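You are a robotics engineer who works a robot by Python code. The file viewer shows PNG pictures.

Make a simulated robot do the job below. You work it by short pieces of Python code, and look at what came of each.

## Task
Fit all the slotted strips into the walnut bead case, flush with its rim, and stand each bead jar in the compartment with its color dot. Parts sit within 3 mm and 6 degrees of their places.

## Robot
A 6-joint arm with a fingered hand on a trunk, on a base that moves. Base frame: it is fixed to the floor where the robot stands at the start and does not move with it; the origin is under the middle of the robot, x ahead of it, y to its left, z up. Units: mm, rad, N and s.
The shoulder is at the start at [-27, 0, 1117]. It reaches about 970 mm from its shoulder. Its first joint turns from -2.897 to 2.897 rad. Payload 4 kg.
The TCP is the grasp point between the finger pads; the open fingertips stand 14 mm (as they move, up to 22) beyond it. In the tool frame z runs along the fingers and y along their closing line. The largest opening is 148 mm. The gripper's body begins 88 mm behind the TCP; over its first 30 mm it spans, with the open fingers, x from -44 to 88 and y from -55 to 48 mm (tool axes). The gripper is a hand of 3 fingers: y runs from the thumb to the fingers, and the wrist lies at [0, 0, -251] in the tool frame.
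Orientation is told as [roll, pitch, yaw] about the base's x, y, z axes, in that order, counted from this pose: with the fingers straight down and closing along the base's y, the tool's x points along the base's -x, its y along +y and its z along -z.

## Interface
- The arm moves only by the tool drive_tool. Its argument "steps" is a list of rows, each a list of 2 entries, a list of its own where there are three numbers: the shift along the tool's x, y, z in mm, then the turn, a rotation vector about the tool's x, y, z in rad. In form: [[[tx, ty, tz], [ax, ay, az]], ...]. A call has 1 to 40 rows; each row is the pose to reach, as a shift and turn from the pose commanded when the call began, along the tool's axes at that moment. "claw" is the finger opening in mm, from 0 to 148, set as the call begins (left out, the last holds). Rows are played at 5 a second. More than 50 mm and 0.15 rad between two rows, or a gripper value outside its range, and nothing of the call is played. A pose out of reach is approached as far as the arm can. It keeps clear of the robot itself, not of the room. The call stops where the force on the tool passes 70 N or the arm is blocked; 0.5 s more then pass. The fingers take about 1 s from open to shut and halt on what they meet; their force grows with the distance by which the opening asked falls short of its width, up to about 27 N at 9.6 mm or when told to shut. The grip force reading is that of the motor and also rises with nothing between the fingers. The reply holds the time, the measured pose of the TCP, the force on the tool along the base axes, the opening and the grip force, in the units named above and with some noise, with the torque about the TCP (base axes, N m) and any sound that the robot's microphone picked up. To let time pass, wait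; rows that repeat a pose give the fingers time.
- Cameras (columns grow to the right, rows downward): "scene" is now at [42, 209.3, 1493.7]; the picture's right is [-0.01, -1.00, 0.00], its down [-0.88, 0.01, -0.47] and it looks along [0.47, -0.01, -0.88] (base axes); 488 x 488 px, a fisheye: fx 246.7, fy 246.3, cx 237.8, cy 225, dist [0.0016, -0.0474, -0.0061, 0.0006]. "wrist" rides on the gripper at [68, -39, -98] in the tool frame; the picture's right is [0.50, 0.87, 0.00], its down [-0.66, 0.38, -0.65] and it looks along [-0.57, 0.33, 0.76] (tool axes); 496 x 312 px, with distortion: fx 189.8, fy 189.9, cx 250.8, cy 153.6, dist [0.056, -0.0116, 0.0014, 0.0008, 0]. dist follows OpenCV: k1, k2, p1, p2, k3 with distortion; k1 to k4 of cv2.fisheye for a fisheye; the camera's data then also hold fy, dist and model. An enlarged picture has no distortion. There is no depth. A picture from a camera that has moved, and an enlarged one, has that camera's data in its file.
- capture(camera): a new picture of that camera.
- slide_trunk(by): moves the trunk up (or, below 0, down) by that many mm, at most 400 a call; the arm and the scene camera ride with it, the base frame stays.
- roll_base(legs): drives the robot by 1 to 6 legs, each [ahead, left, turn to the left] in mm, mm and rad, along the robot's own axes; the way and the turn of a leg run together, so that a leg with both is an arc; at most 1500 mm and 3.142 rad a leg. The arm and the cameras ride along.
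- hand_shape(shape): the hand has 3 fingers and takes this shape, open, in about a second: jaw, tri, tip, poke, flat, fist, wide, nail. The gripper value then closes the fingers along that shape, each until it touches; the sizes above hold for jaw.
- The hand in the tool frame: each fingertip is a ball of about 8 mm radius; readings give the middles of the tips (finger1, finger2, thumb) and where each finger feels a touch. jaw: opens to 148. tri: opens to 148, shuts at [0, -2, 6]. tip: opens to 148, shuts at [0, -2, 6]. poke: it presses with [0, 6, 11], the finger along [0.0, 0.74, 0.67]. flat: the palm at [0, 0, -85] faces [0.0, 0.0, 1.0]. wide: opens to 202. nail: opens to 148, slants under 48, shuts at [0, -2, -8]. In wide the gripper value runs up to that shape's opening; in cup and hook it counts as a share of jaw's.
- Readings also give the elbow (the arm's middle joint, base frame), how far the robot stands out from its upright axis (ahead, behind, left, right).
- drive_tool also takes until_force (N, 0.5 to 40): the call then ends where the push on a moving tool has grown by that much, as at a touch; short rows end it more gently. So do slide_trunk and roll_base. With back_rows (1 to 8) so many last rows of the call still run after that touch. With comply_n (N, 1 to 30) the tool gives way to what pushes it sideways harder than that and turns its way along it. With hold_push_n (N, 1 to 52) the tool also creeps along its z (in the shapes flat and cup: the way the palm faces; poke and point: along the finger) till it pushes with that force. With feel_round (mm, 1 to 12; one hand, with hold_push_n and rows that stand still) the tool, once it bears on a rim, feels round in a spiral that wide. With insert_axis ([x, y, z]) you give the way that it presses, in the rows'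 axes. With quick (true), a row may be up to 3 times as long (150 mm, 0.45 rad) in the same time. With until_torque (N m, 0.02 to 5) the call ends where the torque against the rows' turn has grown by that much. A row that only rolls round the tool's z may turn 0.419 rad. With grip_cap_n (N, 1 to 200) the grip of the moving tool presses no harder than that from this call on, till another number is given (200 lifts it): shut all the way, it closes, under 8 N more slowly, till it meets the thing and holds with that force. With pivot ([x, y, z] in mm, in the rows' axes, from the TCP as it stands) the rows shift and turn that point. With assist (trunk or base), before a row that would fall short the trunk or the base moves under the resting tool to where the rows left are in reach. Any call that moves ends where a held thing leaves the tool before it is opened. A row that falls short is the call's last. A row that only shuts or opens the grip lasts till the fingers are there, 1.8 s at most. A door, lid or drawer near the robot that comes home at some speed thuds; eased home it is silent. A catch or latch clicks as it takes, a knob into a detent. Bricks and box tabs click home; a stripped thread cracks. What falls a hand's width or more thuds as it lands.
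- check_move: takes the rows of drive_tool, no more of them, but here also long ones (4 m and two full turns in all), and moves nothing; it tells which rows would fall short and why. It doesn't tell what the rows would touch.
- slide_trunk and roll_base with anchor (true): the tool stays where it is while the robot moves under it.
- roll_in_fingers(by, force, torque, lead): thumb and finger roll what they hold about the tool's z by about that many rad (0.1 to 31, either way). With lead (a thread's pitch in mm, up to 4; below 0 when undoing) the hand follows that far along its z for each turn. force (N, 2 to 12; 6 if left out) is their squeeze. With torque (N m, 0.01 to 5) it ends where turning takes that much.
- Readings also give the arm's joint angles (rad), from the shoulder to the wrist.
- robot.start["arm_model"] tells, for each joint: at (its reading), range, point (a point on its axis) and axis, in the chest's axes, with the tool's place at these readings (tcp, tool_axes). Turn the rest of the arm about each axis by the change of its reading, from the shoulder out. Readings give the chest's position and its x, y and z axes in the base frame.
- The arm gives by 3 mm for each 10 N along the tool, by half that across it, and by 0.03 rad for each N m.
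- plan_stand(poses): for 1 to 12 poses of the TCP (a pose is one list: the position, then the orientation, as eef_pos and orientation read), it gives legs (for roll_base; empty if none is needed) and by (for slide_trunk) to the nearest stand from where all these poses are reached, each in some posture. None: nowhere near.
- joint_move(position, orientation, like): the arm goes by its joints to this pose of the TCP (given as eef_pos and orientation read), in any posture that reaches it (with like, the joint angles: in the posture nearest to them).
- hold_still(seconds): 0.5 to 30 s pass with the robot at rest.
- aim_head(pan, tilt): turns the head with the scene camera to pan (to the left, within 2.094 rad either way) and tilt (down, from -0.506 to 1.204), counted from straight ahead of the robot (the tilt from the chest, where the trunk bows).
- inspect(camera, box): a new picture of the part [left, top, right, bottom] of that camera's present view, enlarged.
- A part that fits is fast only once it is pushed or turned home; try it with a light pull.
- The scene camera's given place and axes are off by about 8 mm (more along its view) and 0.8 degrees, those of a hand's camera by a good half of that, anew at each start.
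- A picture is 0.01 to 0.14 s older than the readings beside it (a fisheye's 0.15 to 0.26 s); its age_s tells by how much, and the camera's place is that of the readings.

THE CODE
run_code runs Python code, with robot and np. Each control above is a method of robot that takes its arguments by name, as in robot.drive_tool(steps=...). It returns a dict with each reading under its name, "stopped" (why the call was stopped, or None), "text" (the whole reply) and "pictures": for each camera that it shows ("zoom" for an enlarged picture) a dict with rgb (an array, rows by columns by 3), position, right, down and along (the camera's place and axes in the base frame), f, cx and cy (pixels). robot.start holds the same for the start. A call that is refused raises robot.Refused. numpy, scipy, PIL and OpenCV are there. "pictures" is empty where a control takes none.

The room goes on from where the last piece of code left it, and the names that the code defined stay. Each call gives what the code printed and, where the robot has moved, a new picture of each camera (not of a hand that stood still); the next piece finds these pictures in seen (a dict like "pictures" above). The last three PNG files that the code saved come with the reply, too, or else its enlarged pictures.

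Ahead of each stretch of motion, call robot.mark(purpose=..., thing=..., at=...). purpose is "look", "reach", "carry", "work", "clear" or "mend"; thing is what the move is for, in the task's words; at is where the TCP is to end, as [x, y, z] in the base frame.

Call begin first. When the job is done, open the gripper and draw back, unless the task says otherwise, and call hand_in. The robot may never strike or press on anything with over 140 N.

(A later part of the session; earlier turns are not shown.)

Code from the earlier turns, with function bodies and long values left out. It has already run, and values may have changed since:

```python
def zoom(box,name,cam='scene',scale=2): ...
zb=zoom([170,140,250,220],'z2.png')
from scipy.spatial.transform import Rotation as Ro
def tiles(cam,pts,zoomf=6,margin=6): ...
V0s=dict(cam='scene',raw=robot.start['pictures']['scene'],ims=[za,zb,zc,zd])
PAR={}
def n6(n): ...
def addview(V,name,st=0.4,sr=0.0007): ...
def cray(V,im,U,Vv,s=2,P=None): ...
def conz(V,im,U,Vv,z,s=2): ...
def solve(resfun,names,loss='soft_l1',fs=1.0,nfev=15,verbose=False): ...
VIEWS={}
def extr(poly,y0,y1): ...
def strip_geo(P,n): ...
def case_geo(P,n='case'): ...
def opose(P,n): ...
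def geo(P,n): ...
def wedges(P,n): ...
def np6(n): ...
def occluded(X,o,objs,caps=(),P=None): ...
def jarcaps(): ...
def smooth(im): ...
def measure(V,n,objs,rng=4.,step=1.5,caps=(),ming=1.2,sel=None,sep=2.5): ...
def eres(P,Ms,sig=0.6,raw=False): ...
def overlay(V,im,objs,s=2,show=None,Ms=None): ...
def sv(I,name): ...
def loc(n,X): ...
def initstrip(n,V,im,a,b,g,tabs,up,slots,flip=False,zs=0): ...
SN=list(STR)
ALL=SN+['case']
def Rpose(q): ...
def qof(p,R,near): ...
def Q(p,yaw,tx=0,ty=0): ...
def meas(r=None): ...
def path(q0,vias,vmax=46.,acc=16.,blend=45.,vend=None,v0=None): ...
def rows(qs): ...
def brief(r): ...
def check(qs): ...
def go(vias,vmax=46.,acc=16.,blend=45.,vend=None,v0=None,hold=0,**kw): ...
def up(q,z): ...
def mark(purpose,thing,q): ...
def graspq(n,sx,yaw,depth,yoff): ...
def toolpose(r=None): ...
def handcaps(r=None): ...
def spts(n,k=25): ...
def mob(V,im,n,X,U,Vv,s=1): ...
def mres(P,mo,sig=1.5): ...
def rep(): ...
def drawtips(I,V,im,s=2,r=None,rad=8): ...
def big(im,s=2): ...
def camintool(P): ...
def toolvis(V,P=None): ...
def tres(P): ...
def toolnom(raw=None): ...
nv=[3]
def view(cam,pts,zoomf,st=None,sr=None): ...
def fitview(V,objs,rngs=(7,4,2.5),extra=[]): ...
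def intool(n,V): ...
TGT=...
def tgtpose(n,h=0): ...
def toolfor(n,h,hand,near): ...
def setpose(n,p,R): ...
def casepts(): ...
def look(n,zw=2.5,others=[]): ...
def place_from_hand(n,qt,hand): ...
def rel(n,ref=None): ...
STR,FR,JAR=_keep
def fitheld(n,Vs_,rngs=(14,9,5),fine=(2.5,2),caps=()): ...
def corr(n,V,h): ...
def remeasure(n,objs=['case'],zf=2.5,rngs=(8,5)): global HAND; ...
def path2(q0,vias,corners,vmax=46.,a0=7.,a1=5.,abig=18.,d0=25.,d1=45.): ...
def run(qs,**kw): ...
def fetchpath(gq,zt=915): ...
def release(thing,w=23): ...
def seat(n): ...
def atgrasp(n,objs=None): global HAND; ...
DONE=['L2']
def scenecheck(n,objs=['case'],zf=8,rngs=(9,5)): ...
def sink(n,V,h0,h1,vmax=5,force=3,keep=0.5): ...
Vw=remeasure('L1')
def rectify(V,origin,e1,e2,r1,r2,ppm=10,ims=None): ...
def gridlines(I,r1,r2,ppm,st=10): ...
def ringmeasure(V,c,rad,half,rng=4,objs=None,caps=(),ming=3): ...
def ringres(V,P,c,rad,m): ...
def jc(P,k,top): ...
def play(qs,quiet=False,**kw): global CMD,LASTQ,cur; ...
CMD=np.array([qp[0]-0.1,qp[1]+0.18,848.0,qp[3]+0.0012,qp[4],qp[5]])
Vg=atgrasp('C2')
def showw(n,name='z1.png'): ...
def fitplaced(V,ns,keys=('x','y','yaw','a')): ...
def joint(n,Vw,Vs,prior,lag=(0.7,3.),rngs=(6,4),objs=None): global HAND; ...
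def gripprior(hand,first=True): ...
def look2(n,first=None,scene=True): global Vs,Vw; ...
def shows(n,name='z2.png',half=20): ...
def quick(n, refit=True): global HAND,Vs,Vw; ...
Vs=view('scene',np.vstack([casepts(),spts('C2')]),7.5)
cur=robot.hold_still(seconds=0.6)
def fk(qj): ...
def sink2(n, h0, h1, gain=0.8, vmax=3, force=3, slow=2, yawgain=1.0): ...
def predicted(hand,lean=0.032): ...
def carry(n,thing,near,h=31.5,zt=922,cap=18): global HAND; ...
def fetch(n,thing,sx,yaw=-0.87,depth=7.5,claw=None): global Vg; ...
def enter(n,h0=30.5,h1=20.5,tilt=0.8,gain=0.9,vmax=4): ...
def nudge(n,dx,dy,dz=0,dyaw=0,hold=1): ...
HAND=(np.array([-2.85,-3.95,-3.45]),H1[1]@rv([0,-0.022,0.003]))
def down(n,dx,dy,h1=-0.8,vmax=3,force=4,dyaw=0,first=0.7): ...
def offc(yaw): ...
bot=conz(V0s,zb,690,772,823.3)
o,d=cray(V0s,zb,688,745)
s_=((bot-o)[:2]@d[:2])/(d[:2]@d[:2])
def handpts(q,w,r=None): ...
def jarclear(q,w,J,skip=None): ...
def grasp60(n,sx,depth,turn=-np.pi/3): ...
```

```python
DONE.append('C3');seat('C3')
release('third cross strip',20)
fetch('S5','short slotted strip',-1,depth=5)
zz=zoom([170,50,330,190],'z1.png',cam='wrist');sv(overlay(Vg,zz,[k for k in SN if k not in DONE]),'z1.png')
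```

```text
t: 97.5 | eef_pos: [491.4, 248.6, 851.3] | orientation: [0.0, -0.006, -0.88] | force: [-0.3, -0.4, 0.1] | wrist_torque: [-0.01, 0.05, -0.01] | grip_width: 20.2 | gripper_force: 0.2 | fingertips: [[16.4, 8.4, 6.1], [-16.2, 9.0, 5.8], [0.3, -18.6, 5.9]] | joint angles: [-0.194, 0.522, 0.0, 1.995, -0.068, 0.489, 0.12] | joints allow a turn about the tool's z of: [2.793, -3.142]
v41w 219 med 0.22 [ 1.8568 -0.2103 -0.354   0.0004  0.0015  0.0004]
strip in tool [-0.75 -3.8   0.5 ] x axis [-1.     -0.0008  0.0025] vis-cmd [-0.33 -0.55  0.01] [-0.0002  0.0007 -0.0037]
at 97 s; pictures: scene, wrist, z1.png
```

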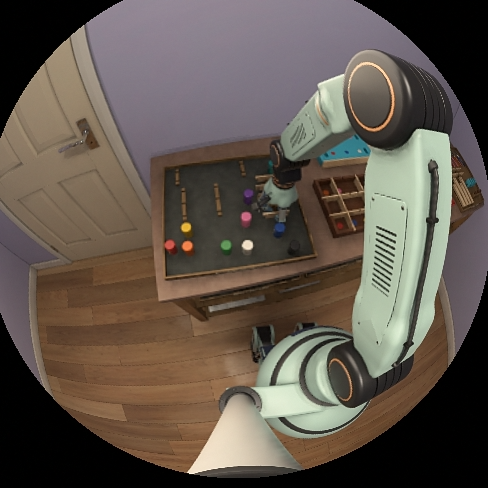

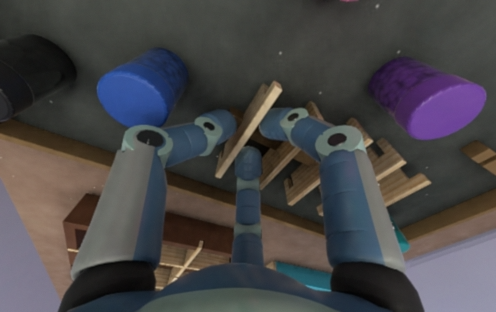

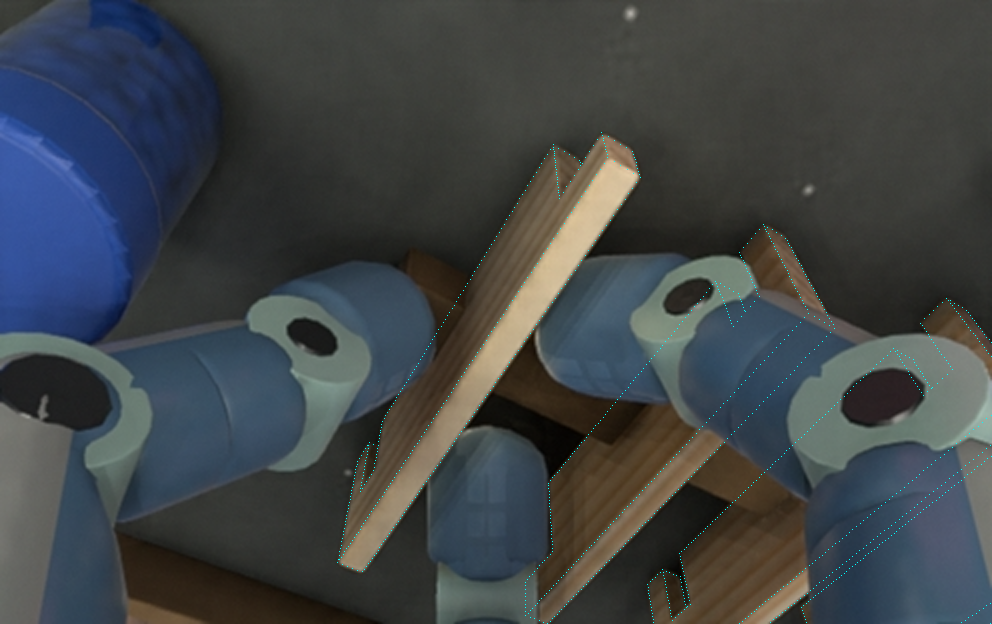

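```python
s=open('lib2.py').read()
s=s.replace("ok=~occluded(X,o,objs,list(caps)+V.get('caps',[]))","held=(n==HELD[0] and 'caps2' in V)\n    ok=~occluded(X,o,objs,list(caps)+V.get('caps2' if held else 'caps',[]))")
s=s.replace("&~hand(c1)&~hand(c2)&","&~(hand(c1)&~(held&(sg[I]>0)))&~(hand(c2)&~(held&(sg[I]<0)))&")
open('lib2.py','w').write(s);HELD=[None]
_keep=(STR,FR,JAR);exec(s);STR,FR,JAR=_keep
def handcaps2():
    q=toolnom();p,R=q[:3],Rpose(q);p=p+R@[1.15,-0.7,0];out=[]
    for t,an in zip(np.array(cur['fingertips']),(30,150,270)):
        e=np.array([np.cos(np.radians(an)),np.sin(np.radians(an)),0]);rr=t@e
        k1=e*(rr+11.5)+[0,0,-14];k2=e*(0.62*rr+38.5)+[0,0,-39];k3=e*38+[0,0,-95];t=t+e*4+[0,0,-2]
        for a_,b_,rad in ((t,k1,8.5),(k1,k2,11),(k2,k3,12.5)): out.append((p+R@a_,p+R@b_,rad))
    out.append((p+R@[0,0,-135],p+R@[0,0,-230],44.));return out
def view(cam,pts,zoomf,st=None,sr=None):
    V=tiles(cam,pts,zoomf);name='v%d%s'%(nv[0],cam[0]);nv[0]+=1
    addview(V,name,st or (0.9 if cam=='wrist' else 0.4),sr or (0.002 if cam=='wrist' else 0.0007));V['caps']=handcaps();V['caps2']=handcaps2()
    for k in list(VIEWS)[12:-6]: VIEWS[k]['ims']=[]
    return V
def retarget(n):
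    x0,y0,a_=TG0[n];Ls={'S1':['L2'],'S4':['L2'],'S2':['L1'],'S5':['L1'],'S3':['L1','L2']}[n];dx=[];dy=[]
    for L in Ls:
        p,R=opose(PAR,L);c=loc('case',p+R@[x0,0,-10]);dx.append(c[0]-x0);dy.append(c[1]-(30 if L=='L1' else -38))
    TGT[n]=(x0+np.mean(dx)*(0.5 if n!='S3' else 0.9),y0+0.75*np.mean(dy),a_);print('seat moved to',np.round(TGT[n][:2],2))
TG0=dict(TGT)
def showw(n,name='z1.png',box=[170,50,330,190]):
    z=zoom(box,name,cam='wrist');sv(overlay(Vw,z,['case',n]+DONE,Ms=Vw['M']),name)
HELD[0]='S5';OFFC=offc(-2.41)
carry('S5','short slotted strip',-2.41)
fitplaced([Vw,Vs],['L1','L2']);retarget('S5');rel('S5')
showw('S5');z_=shows('S5')
```

```text
t: 98.9 | eef_pos: [491.5, 248.8, 851.3] | orientation: [0.0, -0.006, -0.88] | force: [0.2, 0.4, -0.5] | mean force: [-0.22, 0.06, 0.51] | wrist_torque: [-0.01, 0.01, 0.01] | grip_width: 10.9 | gripper_force: 12.5 | fingertips: [[6.2, 3.4, 3.9], [-5.2, 2.8, 4.0], [0.3, -12.6, 4.1]] | touch: [-, -, [0.1, -6.8, 4.8]] | joint angles: [-0.194, 0.522, 0.0, 1.995, -0.068, 0.489, 0.119] | joints allow a turn about the tool's z of: [2.793, -3.142]
t: 103.1 | eef_pos: [784.3, -1.2, 883.9] | orientation: [-0.029, -0.004, -2.415] | force: [0.1, 0.7, -0.7] | wrist_torque: [-0.04, -0.02, -0.02] | grip_width: 11.3 | gripper_force: 13.0 | fingertips: [[6.6, 2.7, 4.7], [-4.0, 3.4, 3.9], [0.3, -12.6, 4.1]] | touch: [-, -, [-0.1, -8.3, 4.5]] | joint angles: [0.478, 0.838, 0.0, 1.215, 0.103, 0.988, 0.867] | joints allow a turn about the tool's z of: [2.094, -3.84]
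v42w 344 med 0.28 [ 2.4361 -0.9375 -0.9895  0.0001 -0.0024  0.0007]
v43s 783 med 0.23 [-0.3926 -0.391   0.3276  0.0005  0.0006  0.002 ]
S5 wrist 87 0.42 scene 75 0.17 lag [-0.06, -0.23, 0.95] prior res [ 0.8 -5.1 -1.1] sd [0.0343 0.1036 0.2392 0.001  0.0021 0.0031]
in hand [-0.46 -5.02 -1.39] change [ 0.29 -1.11 -0.5 ] [-0.0286  0.0234  0.0361]
S5 in its seat frame: centre [ 0.52 -0.09 31.66] rot [-0.0263  0.0241  0.0354]
   end -42 top [ 0.56 -1.55 32.68] bottom [-0.08 -2.28 32.7 ]
   end 42 top [ 0.48  1.37 30.64] bottom [-0.16  0.64 30.66]
vis-cmd [ 0.9405 -1.2033  0.2428  0.0003 -0.0012 -0.0021]
  L1 444 off seat [-0.02 -0.39 -0.  ] [-0.0028 -0.      0.0016]
  L2 452 off seat [-0.03 -0.04  0.  ] [0.0003 0.     0.0005]
seat moved to [51.99 62.6 ]
S5 in its seat frame: centre [ 0.28 -0.08 31.66] rot [-0.0263  0.0241  0.0354]
   end -42 top [ 0.31 -1.54 32.68] bottom [-0.33 -2.27 32.7 ]
   end 42 top [ 0.24  1.38 30.64] bottom [-0.41  0.65 30.66]
at 103 s; pictures: scene, wrist, z1.png, z2.png
```

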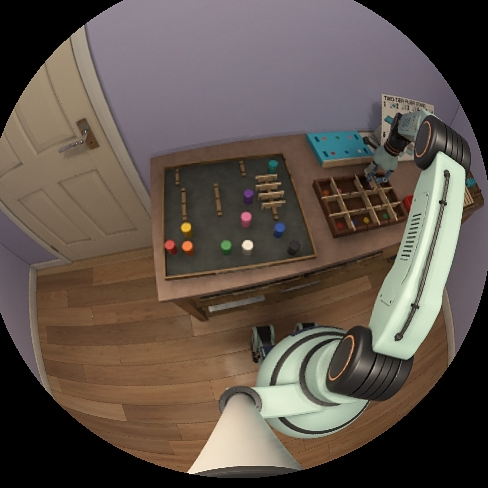

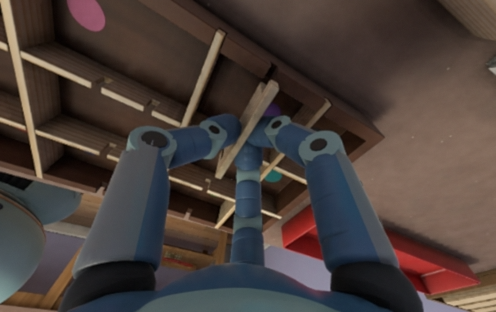

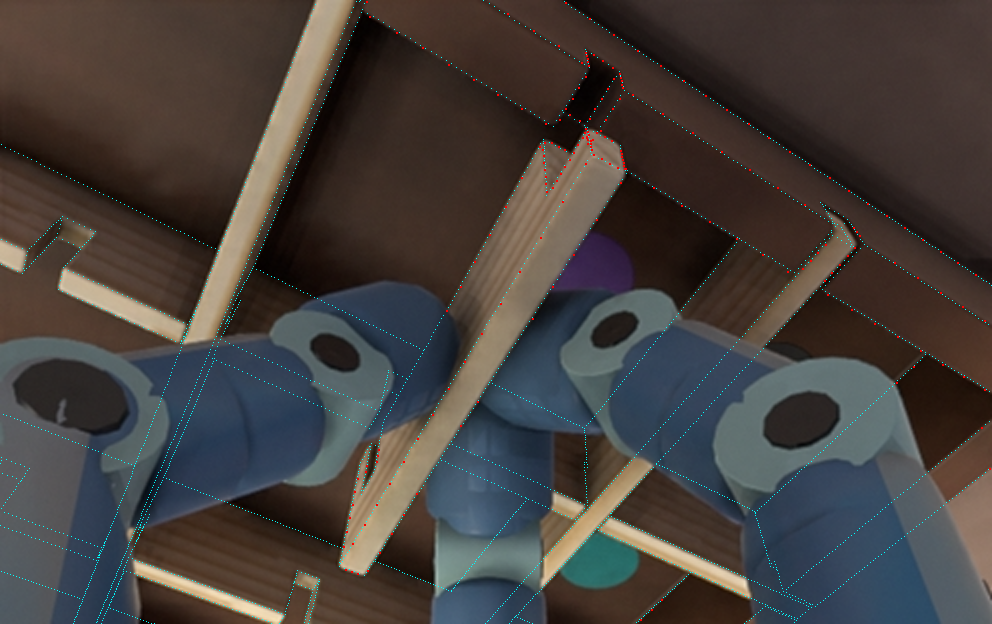

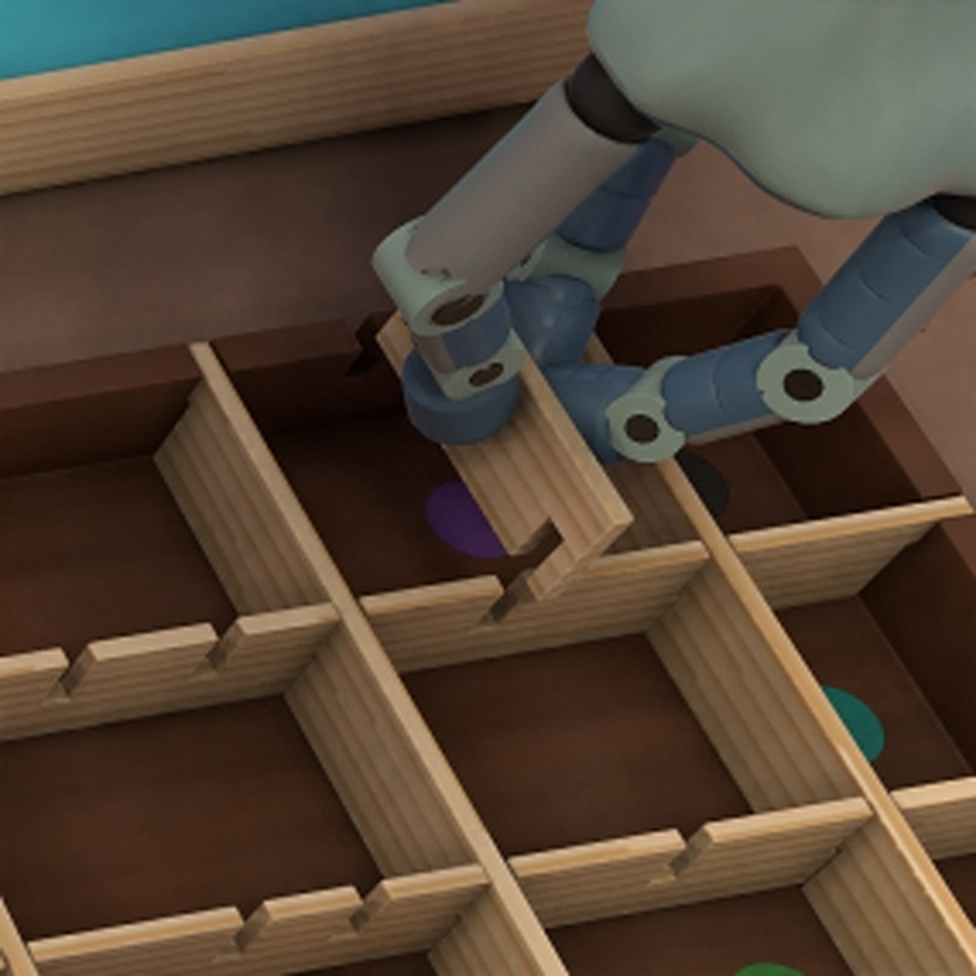

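```python
def recase(Vs):
    p0,R0c=opose(PAR,'case');rels={n:(R0c.T@(opose(PAR,n)[0]-p0),R0c.T@opose(PAR,n)[1]) for n in DONE}
    for k,v in zip(n6(Vs['name']),(0.05,-0.2,0.28,-0.0001,0.0002,-0.0001)): PAR[k]=v
    for rng in (6,3,2.5):
        M=[measure(Vs,'case',ALL,rng,caps=jarcaps())];solve(lambda P:eres(P,M,1.),['case_x','case_y','case_yaw'],loss='cauchy')
    p,R=opose(PAR,'case');print('case moved',np.round(R0c.T@(p-p0),2),round(Ro.from_matrix(R0c.T@R).as_rotvec()[2],4),'med',np.median(abs(eres(PAR,M,raw=True))))
    for n,(a_,b_) in rels.items(): setpose(n,p+R@a_,R@b_)
def gripprior(hand,first=True):
    Xs=hand[1].T@(np.array([0,-3.8,5.5])-hand[0]);Xs[1]=0
    Xt=hand[0]+hand[1]@Xs
    if first: return Xs,np.array([Xt[0],-3.75,Xt[2]-1.6]),np.array([1.2,1.0,0.6])
    return Xs,Xt,np.array([0.4,0.4,0.35])
recase(Vs)
H0=intool('S5',Vw);H0=(np.array([-0.75,-3.8,0.5]),np.diag([-1.,1,-1]))
look2('S5',first=H0)
fitplaced([Vw,Vs],['L1','L2']);retarget('S5');rel('S5');showw('S5')
```

```text
case moved [0.03 0.33 0.  ] 0.003 med 0.1961383983159358
v44w 319 med 0.46 [ 1.4747 -0.4    -0.6532  0.002   0.0008  0.0001]
v45s 778 med 0.2 [ 0.1904 -0.0742  0.1233 -0.     -0.     -0.0003]
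S5 wrist 85 0.3 scene 74 0.23 lag [0.2, 0.4, 1.44] prior res [ 0.4 -1.3 -0.9] sd [0.0339 0.1037 0.2342 0.001  0.0021 0.0031]
in hand [-0.45 -5.08 -1.64] change [ 0.01 -0.07 -0.25] [0.0002 0.0045 0.0009]
S5 in its seat frame: centre [ 1.42 -0.25 31.86] rot [-0.0253  0.0313  0.0358]
   end -42 top [ 1.47 -1.72 33.18] bottom [ 0.63 -2.43 33.21]
   end 42 top [ 1.38  1.22 30.54] bottom [ 0.53  0.52 30.56]
  L1 443 off seat [-0.01 -0.54 -0.  ] [-0.0003 -0.      0.0017]
  L2 453 off seat [-0.1  -0.12  0.  ] [ 0.0021 -0.     -0.0003]
seat moved to [51.99 62.51]
S5 in its seat frame: centre [ 1.33 -0.25 31.86] rot [-0.0253  0.0313  0.0358]
   end -42 top [ 1.38 -1.73 33.18] bottom [ 0.54 -2.43 33.21]
   end 42 top [ 1.29  1.22 30.54] bottom [ 0.44  0.52 30.56]
at 103 s; pictures: z1.png
```

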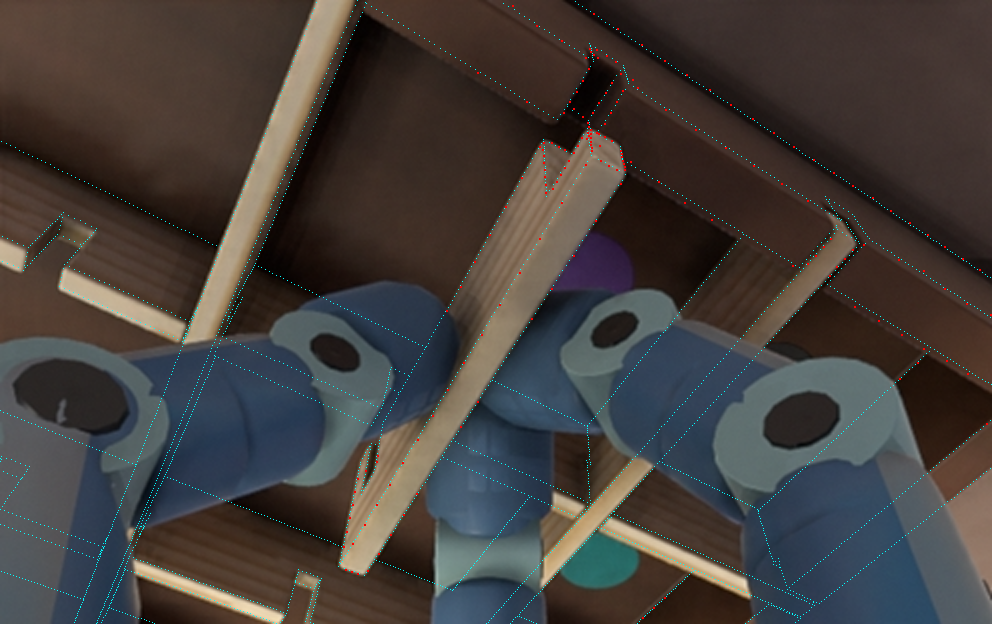

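```python
def fitcase(V,seeds=()):
    nm=n6(V['name']);best=None
    inits=[('strips',np.zeros(6)),('zero',np.zeros(6))]+[('seed',np.array(s_)) for s_ in seeds]
    for tag,x in inits:
        PAR.update(dict(zip(nm,map(float,x))))
        if tag=='strips':
            for rng in (10,6,3):
                M=[m for m in (measure(V,o,ALL,rng,caps=jarcaps(),ming=4,silonly=rng>3) for o in DONE) if m]
                solve(lambda P:eres(P,M,max(1,rng/3)),nm,loss='cauchy',nfev=8)
        for rng in ((4,3,2.5,2) if tag!='zero' else (8,5,3,2.5,2)):
            M=[m for m in [measure(V,'case',ALL,rng,caps=jarcaps(),ming=0.9)] if m]
            solve(lambda P:eres(P,M,max(0.7,rng/3)),nm,loss='cauchy',nfev=8)
        e=abs(eres(PAR,M,raw=True));sc=np.exp(-(e/0.5)**2).sum();x=np.array([PAR[k] for k in nm])
        print('  ',tag,len(e),round(sc),'med',round(float(np.median(e)),2),x)
        if best is None or sc>best[0]: best=(sc,x,M)
    PAR.update(dict(zip(nm,map(float,best[1]))));V['M']=best[2]
fitcase(Vw)
place_from_hand('S5',qof(*toolvis(Vw),CMD[3]),HAND)
fitplaced([Vw,Vs],['L1','L2','C1','C2']);retarget('S5');rel('S5');showw('S5')
z=zoom([240,55,340,120],'z2.png',cam='wrist');sv(overlay(Vw,z,['case','S5']+DONE),'z2.png')
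```

```text
strips 349 201 med 0.28 [ 2.3242 -1.312  -1.3394  0.0002 -0.0005 -0.0016]
   zero 326 152 med 0.44 [ 1.5267 -0.4883 -0.5913  0.0017  0.0007 -0.0002]
  L1 442 off seat [-0.02 -0.4  -0.  ] [-0.0027 -0.      0.0011]
  L2 451 off seat [-0.03 -0.01  0.  ] [0.0008 0.     0.0001]
  C1 147 off seat [-0.74 -0.04 -0.  ] [-0.0011 -0.      0.0023]
  C2 197 off seat [-0.42  0.52  0.  ] [-0.006  -0.      0.0006]
seat moved to [51.99 62.58]
S5 in its seat frame: centre [ 0.24 -0.14 31.93] rot [-0.0262  0.0287  0.0363]
   end -42 top [ 0.28 -1.64 33.15] bottom [-0.49 -2.37 33.17]
   end 42 top [ 0.19  1.35 30.72] bottom [-0.58  0.62 30.74]
at 103 s; pictures: z1.png, z2.png
```

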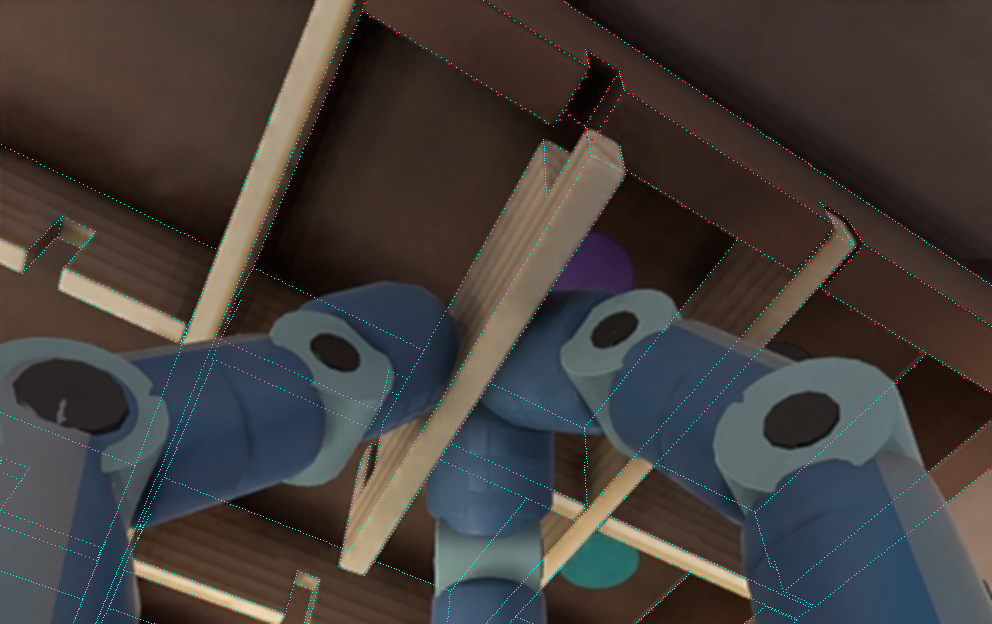

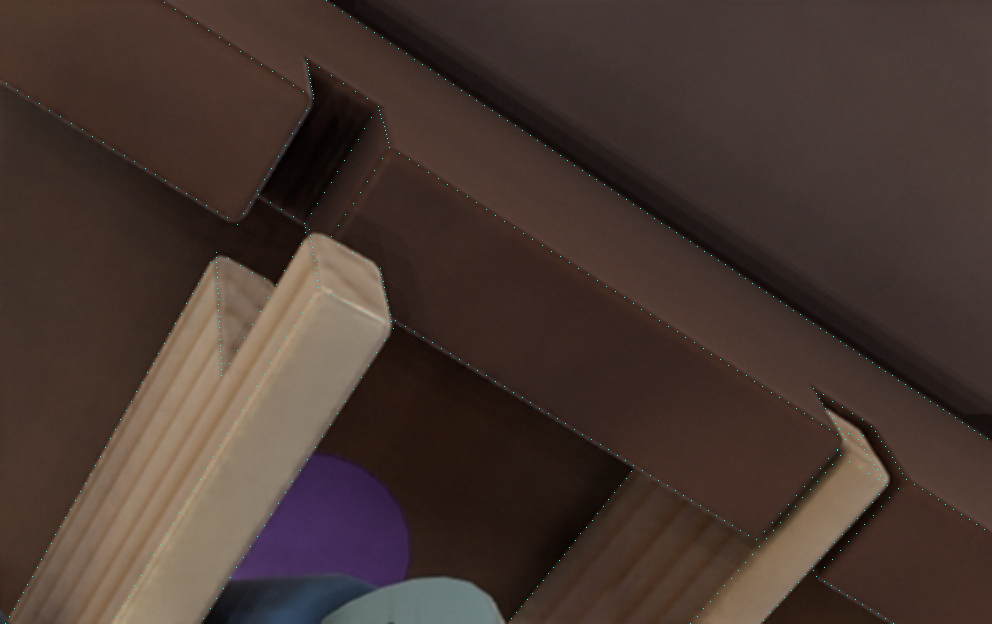

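```python
def wview(n):
    global Vw
    place_from_hand(n,toolnom(),HAND)
    Vw=view('wrist',np.vstack([casepts(),spts(n)]),2.2);Vw['ims']+=tiles('wrist',spts(n),4.5)['ims']
    fitcase(Vw);place_from_hand(n,qof(*toolvis(Vw),CMD[3]),HAND)
def look2(n,first=None,scene=True):
    global Vs
    prior=gripprior(first) if first is not None else gripprior(HAND,False)
    wview(n);Vs=view('scene',np.vstack([casepts(),spts(n)]),7.5);fitview(Vs,['case'],(4,2.5))
    joint(n,Vw,Vs,prior,rngs=(18,10,5) if first is not None else (6,4))
def quick(n):
    global Vs
    wview(n);Vs=None
    m=measure(Vw,n,ALL,7,silonly=True,ming=4,step=0.8);e=abs(eres(PAR,[m],raw=True));print('held outline px: median %.2f, 70%% %.2f'%(np.median(e),np.percentile(e,70)))
    if np.median(e)>0.8 or np.percentile(e,70)>2:
        rel(n);print('  moved in the grip, refit:');joint(n,Vw,None,gripprior(HAND,False),rngs=(14,9,5))
    else: rel(n)
r=enter('S5',h0=31,h1=21,tilt=0.9)
quick('S5');z_=shows('S5');showw('S5')
```

```text
t: 104.5 | eef_pos: [784.9, -0.2, 872.4] | orientation: [-0.008, -0.025, -2.454] | force: [0.7, 0.1, -0.2] | wrist_torque: [0.03, -0.03, 0.0] | grip_width: 11.3 | gripper_force: 12.4 | fingertips: [[6.6, 2.7, 4.7], [-4.0, 3.4, 3.9], [0.3, -12.6, 4.1]] | touch: [-, -, [0.4, -7.4, 4.0]] | joint angles: [0.464, 0.855, 0.0, 1.21, 0.07, 0.976, 0.941] | joints allow a turn about the tool's z of: [1.92, -3.84]
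   strips 337 184 med 0.31 [ 0.6312 -1.1262 -1.4888  0.0014  0.0005  0.0004]
   zero 336 185 med 0.31 [ 0.633  -1.1243 -1.5002  0.0014  0.0005  0.0005]
held outline px: median 0.28, 70% 0.38
S5 in its seat frame: centre [-0.41 -0.76 21.28] rot [-0.0067  0.0088 -0.0049]
   end -42 top [-0.41 -0.55 21.64] bottom [-0.65 -0.74 21.64]
   end 42 top [-0.41 -0.96 20.91] bottom [-0.65 -1.14 20.91]
at 105 s; pictures: scene, wrist, z2.png, z1.png
```

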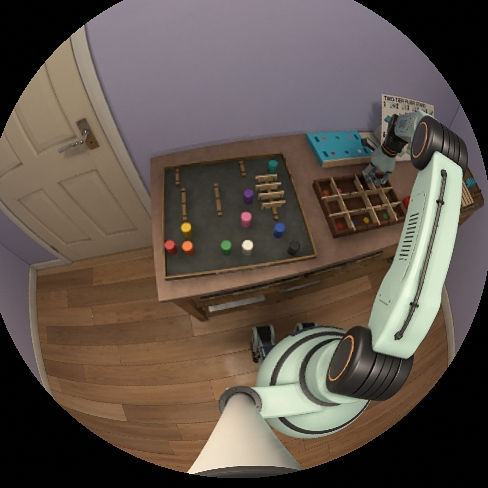

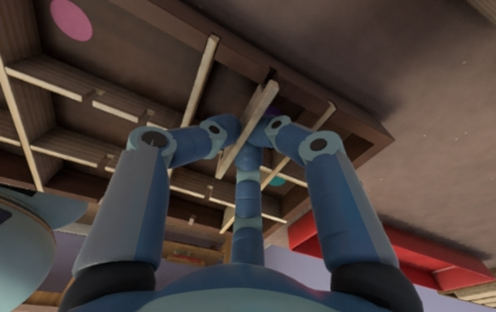

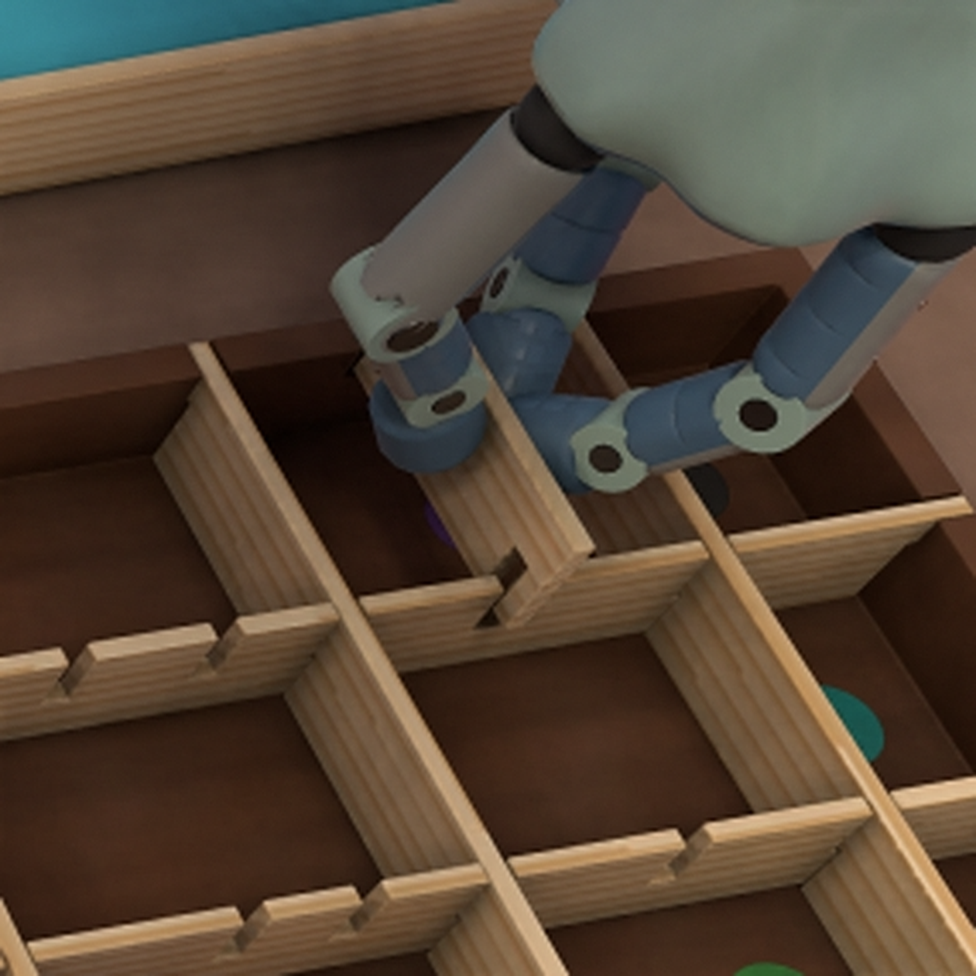

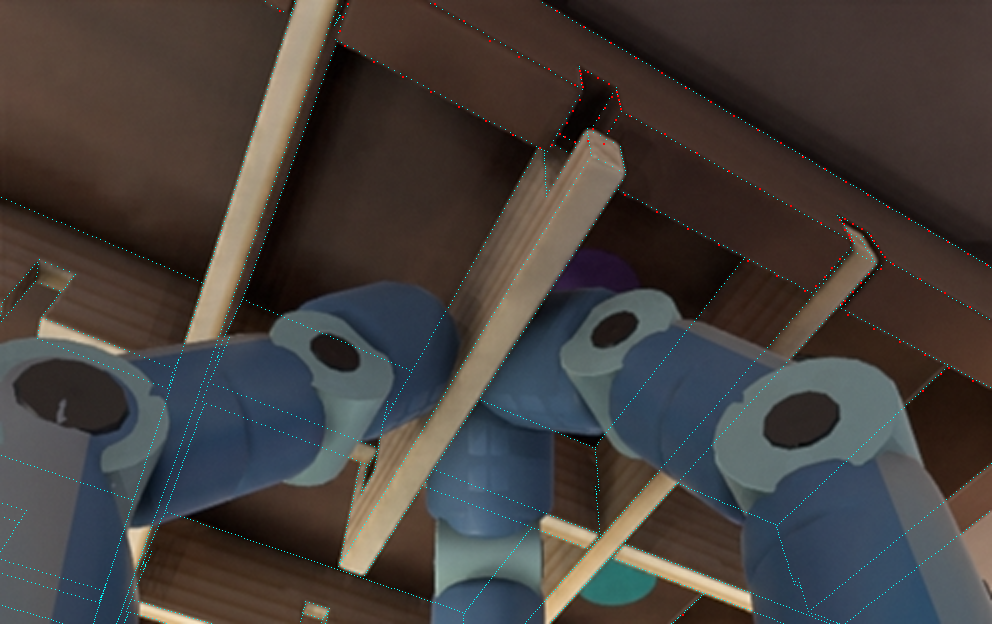

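```python
r=down('S5',0.55,0.8,first=0.7)
quick('S5');z_=shows('S5');showw('S5')
```

```text
t: 106.8 | eef_pos: [784.5, -2.2, 861.3] | orientation: [-0.009, -0.025, -2.454] | force: [0.9, 1.0, 0.7] | wrist_torque: [0.03, 0.03, 0.06] | grip_width: 11.3 | gripper_force: 18.0 | fingertips: [[6.6, 1.7, 3.4], [-4.0, 3.4, 3.9], [0.3, -12.6, 4.1]] | touch: [-, -, [0.0, -7.8, 3.4]] | joint angles: [0.466, 0.876, 0.0, 1.21, 0.07, 0.958, 0.939] | joints allow a turn about the tool's z of: [1.92, -3.84] | stopped in row 9: the force on the tool changed by as much as was asked; the commanded pose now lies on the row's line, as far along as the tool got
   strips 335 184 med 0.31 [ 1.024  -0.2627 -0.7798  0.0012 -0.0001 -0.0014]
   zero 332 183 med 0.32 [ 1.0154 -0.2612 -0.7846  0.0013 -0.     -0.0014]
held outline px: median 2.29, 70% 3.99
S5 in its seat frame: centre [0.07 0.15 9.02] rot [-0.0069  0.0086 -0.0048]
   end -42 top [0.07 0.35 9.38] bottom [-0.16  0.16  9.38]
   end 42 top [ 0.07 -0.05  8.66] bottom [-0.17 -0.24  8.67]
  moved in the grip, refit:
S5 wrist 73 0.34 scene 0 None lag [0.0, 0.0, 0.0] prior res [ 0.6 -0.2  0.3] sd [0.0436 0.1385 0.283  0.0016 0.0027 0.0051]
in hand [ 0.25 -5.2  -1.56] change [ 0.7  -0.12  0.09] [ 0.0013 -0.065   0.0036]
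S5 in its seat frame: centre [-0.64  0.06  8.92] rot [-0.0058 -0.0565 -0.0009]
   end -42 top [-0.57  0.09  6.57] bottom [ 0.97 -0.07  6.62]
   end 42 top [-0.7   0.03 11.27] bottom [ 0.84 -0.13 11.31]
at 107 s; pictures: scene, wrist, z2.png, z1.png
```

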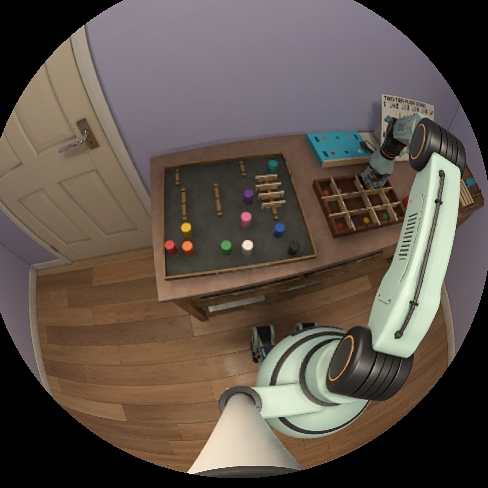

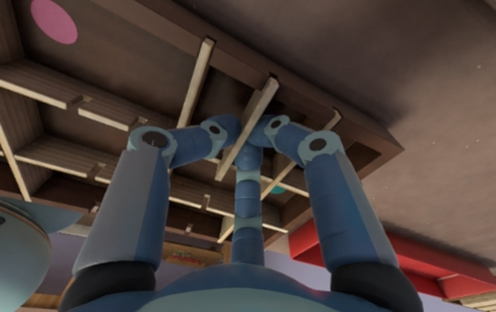

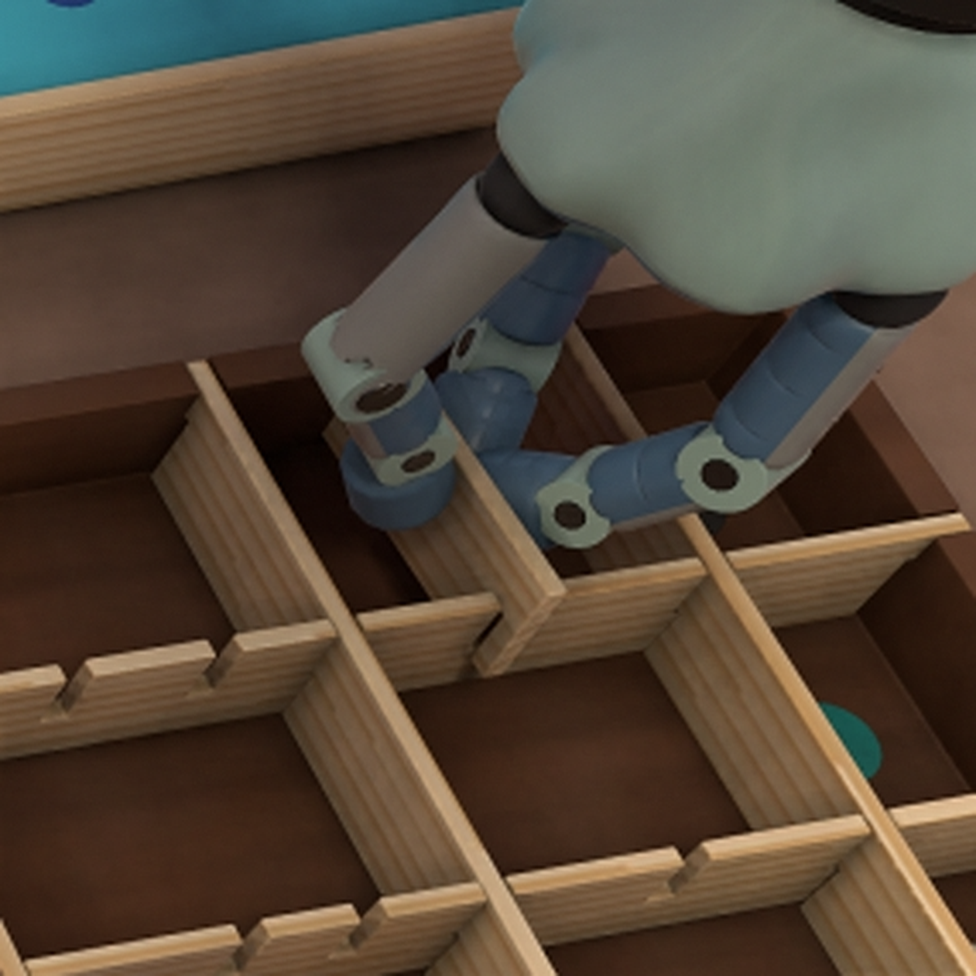

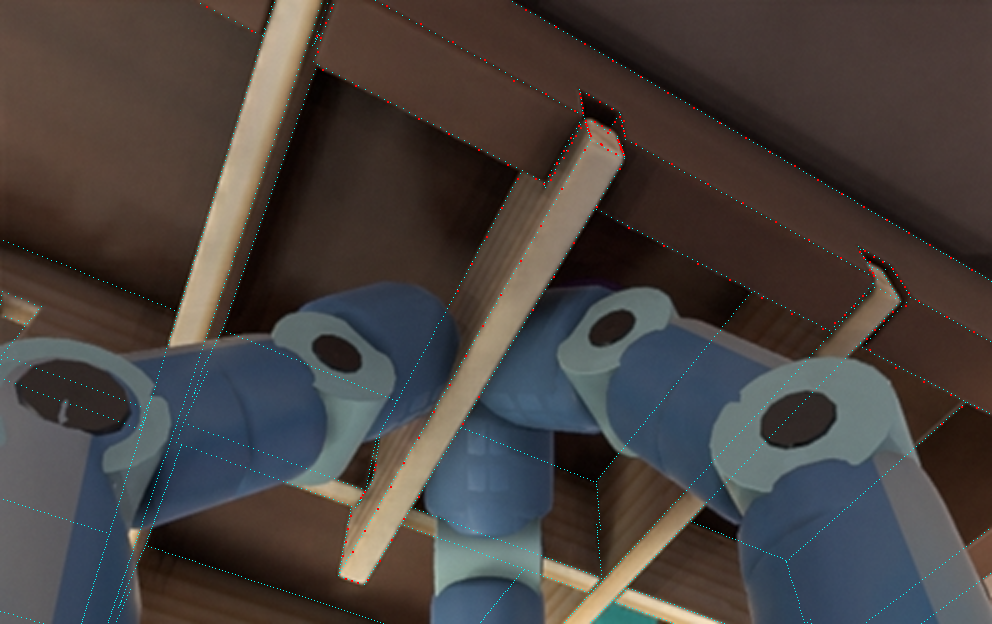

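```python
r=down('S5',-0.3,0.0,first=0.7,force=6,h1=-1.0)
quick('S5');z_=shows('S5');showw('S5')
```

```text
t: 108.5 | eef_pos: [785.2, -2.2, 851.9] | orientation: [-0.008, -0.023, -2.454] | force: [-0.4, 0.0, 2.7] | wrist_torque: [0.04, 0.01, 0.0] | grip_width: 11.5 | gripper_force: 16.3 | fingertips: [[6.6, 1.7, 3.4], [-4.0, 3.4, 3.9], [0.6, -13.7, 3.6]] | touch: [-, -, [0.7, -8.8, 4.2]] | joint angles: [0.464, 0.89, 0.0, 1.208, 0.072, 0.942, 0.937] | joints allow a turn about the tool's z of: [1.92, -3.84]
   strips 331 175 med 0.34 [ 0.1529  0.5087 -1.1187  0.003   0.      0.0007]
   zero 330 176 med 0.33 [ 0.168   0.5528 -1.1343  0.0032 -0.0001  0.0006]
held outline px: median 3.36, 70% 3.97
S5 in its seat frame: centre [-0.76  0.33 -0.04] rot [-0.005  -0.055  -0.0005]
   end -42 top [-0.69  0.35 -2.33] bottom [ 0.81  0.21 -2.29]
   end 42 top [-0.82  0.32  2.25] bottom [0.68 0.18 2.29]
  moved in the grip, refit:
S5 wrist 60 0.37 scene 0 None lag [0.0, 0.0, 0.0] prior res [-0.4 -0.6  0. ] sd [0.0508 0.1435 0.2792 0.0017 0.0029 0.0047]
in hand [-0.27 -5.41 -1.56] change [-0.52 -0.21 -0.  ] [-0.0027  0.0506 -0.003 ]
S5 in its seat frame: centre [-0.25  0.1  -0.02] rot [-0.0076 -0.0044 -0.0038]
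   end -42 top [-0.25  0.26 -0.21] bottom [-0.13  0.05 -0.21]
   end 42 top [-0.25 -0.05  0.16] bottom [-0.13 -0.26  0.16]
at 108 s; pictures: scene, wrist, z2.png, z1.png
```

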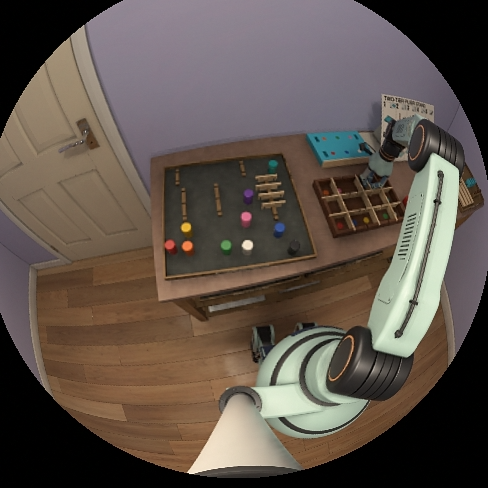

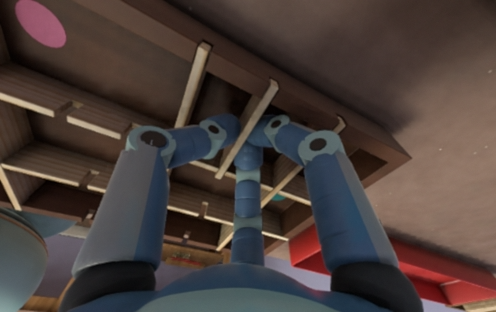

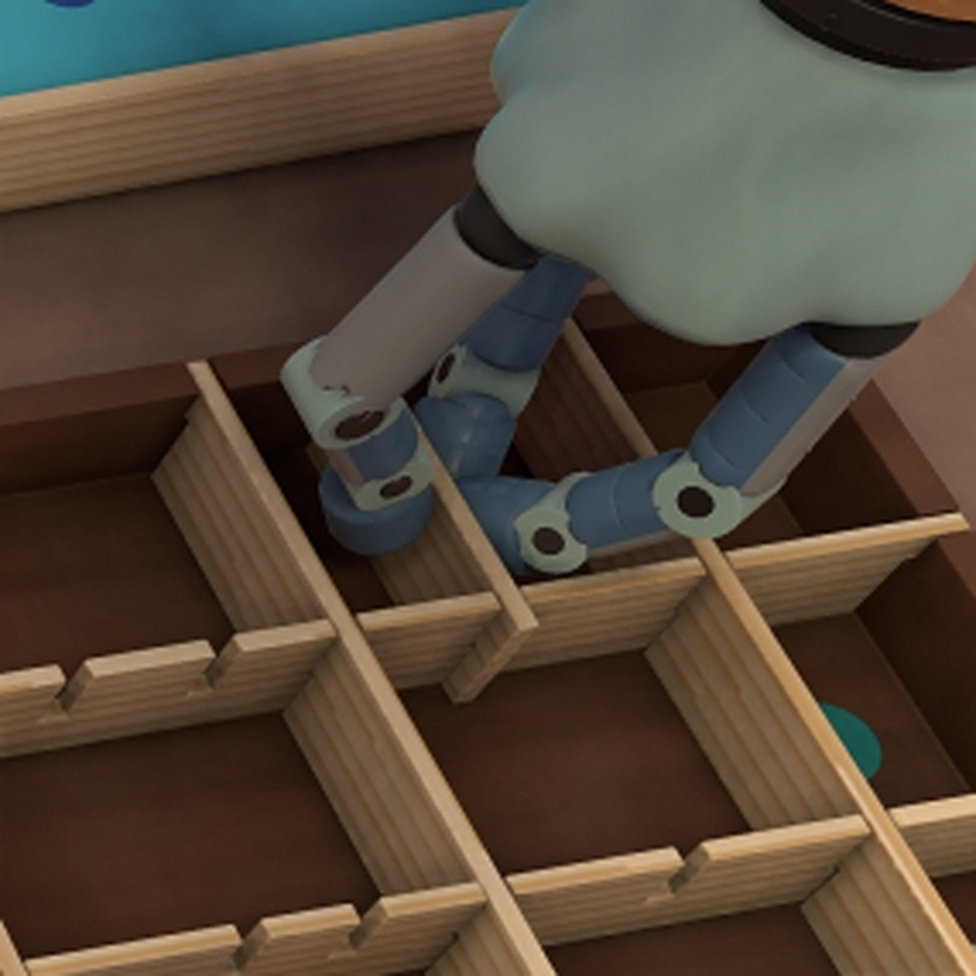

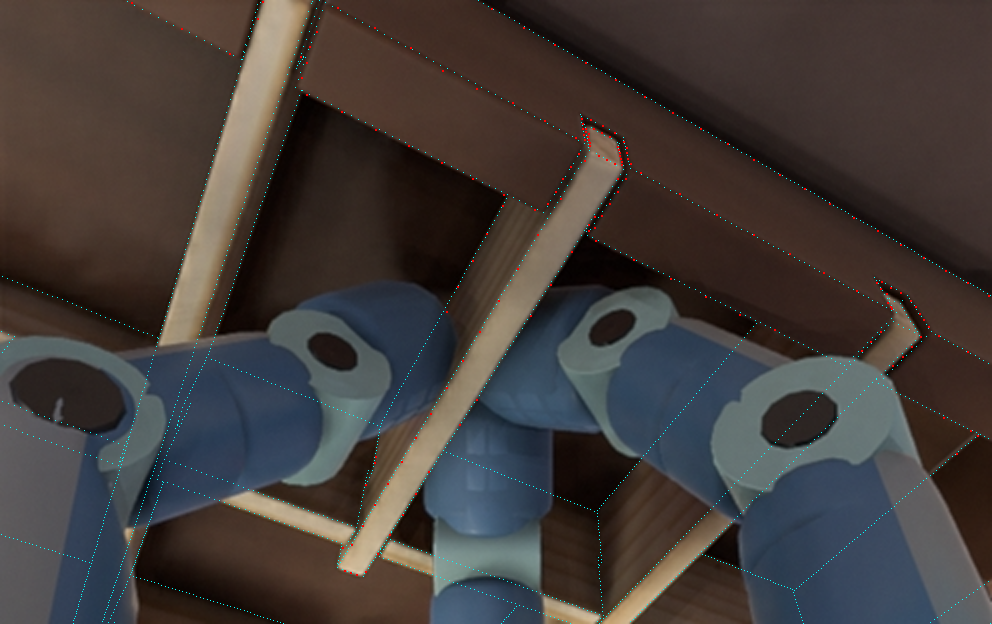

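```python
def finish(n,thing,w=20):
    DONE.append(n);p,R=tgtpose(n);pp=opose(PAR,n)[0];setpose(n,np.array([pp[0],pp[1],p[2]]),R);HELD[0]=None
    release(thing,w)
finish('S5','short slotted strip')
fetch('S4','second short slotted strip',-1,depth=4.6)
HELD[0]='S4';OFFC=offc(-2.41)
carry('S4','second short slotted strip',-2.41)
fitplaced([Vw,Vs],['L1','L2']);retarget('S4');rel('S4')
showw('S4');z_=shows('S4',half=24)
```

```text
t: 114.0 | eef_pos: [520.7, 270.4, 852.5] | orientation: [-0.001, 0.002, -0.882] | force: [0.6, 0.8, 2.3] | wrist_torque: [-0.01, 0.03, -0.01] | grip_width: 14.6 | gripper_force: 0.0 | fingertips: [[9.9, 3.5, 5.1], [-7.5, 4.0, 4.1], [-0.2, -14.3, 3.8]] | touch: [[9.7, -2.1, 5.5], [-7.1, -2.4, 3.6], [-0.7, -7.5, 4.0]] | joint angles: [-0.182, 0.578, 0.0, 1.862, -0.045, 0.565, 0.087] | joints allow a turn about the tool's z of: [2.793, -2.967]
v49w 186 med 0.34 [ 2.0841 -0.6016  0.049   0.      0.0021  0.0009]
strip in tool [ 0.92 -4.53  0.32] x axis [ 1.     -0.0016  0.0035] vis-cmd [ 0.03  0.15 -0.58] [-0.0026  0.0048  0.0008]
t: 114.8 | eef_pos: [520.5, 270.4, 851.8] | orientation: [-0.003, 0.002, -0.882] | force: [-0.7, -0.2, 0.4] | mean force: [-0.14, 0.58, 2.62] | wrist_torque: [-0.02, 0.0, 0.0] | grip_width: 11.5 | gripper_force: 18.2 | fingertips: [[5.2, 3.1, 4.6], [-7.2, 4.0, 2.8], [0.1, -12.9, 3.9]] | touch: [-, -, [0.3, -9.3, 4.8]] | joint angles: [-0.182, 0.579, 0.0, 1.862, -0.044, 0.564, 0.086] | joints allow a turn about the tool's z of: [2.793, -2.967]
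t: 119.0 | eef_pos: [691.4, -93.2, 882.0] | orientation: [-0.027, 0.002, -2.419] | force: [0.7, -0.4, 0.0] | wrist_torque: [0.03, -0.01, -0.01] | grip_width: 11.0 | gripper_force: 17.9 | fingertips: [[5.2, 3.1, 4.6], [-6.2, 3.5, 3.5], [0.5, -11.8, 4.0]] | touch: [-, -, [-0.2, -6.2, 4.1]] | joint angles: [0.635, 0.628, 0.0, 1.679, 0.155, 0.745, 0.66] | joints allow a turn about the tool's z of: [2.269, -3.665]
   strips 184 112 med 0.25 [ 1.3052 -0.9922 -0.2801  0.0007 -0.0017  0.0007]
   zero 182 110 med 0.24 [ 1.0304 -1.0158 -0.2269  0.0006 -0.0004  0.001 ]
v51s 808 med 0.23 [-0.1566 -0.079   0.2436  0.      0.0003 -0.0001]
S4 wrist 88 0.74 scene 55 0.56 lag [0.34, -0.08, -0.63] prior res [-0.6  0.2 -0.3] sd [0.0419 0.1066 0.2377 0.0013 0.0028 0.0032]
in hand [ 0.12 -3.76 -1.46] change [-0.79  0.16 -0.18] [-0.0052 -0.0162  0.0344]
S4 in its seat frame: centre [-1.31 -0.97 30.37] rot [-0.0081 -0.0151  0.0283]
   end -38 top [-1.3  -2.03 29.81] bottom [-0.88 -2.25 29.82]
   end 38 top [-1.33  0.1  30.94] bottom [-0.92 -0.12 30.94]
vis-cmd [ 1.0202 -0.8782 -0.6864 -0.0052 -0.0027 -0.0013]
  L1 333 off seat [ 0.43 -0.19 -0.  ] [-0.0241  0.     -0.0005]
  L2 443 off seat [ 0.16 -0.19 -0.  ] [-0.0003  0.     -0.0005]
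seat moved to [ 58.08 -66.97]
S4 in its seat frame: centre [-1.14 -0.89 30.37] rot [-0.0081 -0.0151  0.0283]
   end -38 top [-1.13 -1.95 29.81] bottom [-0.71 -2.17 29.82]
   end 38 top [-1.16  0.18 30.94] bottom [-0.75 -0.04 30.94]
at 119 s; pictures: scene, wrist, z1.png, z2.png
```

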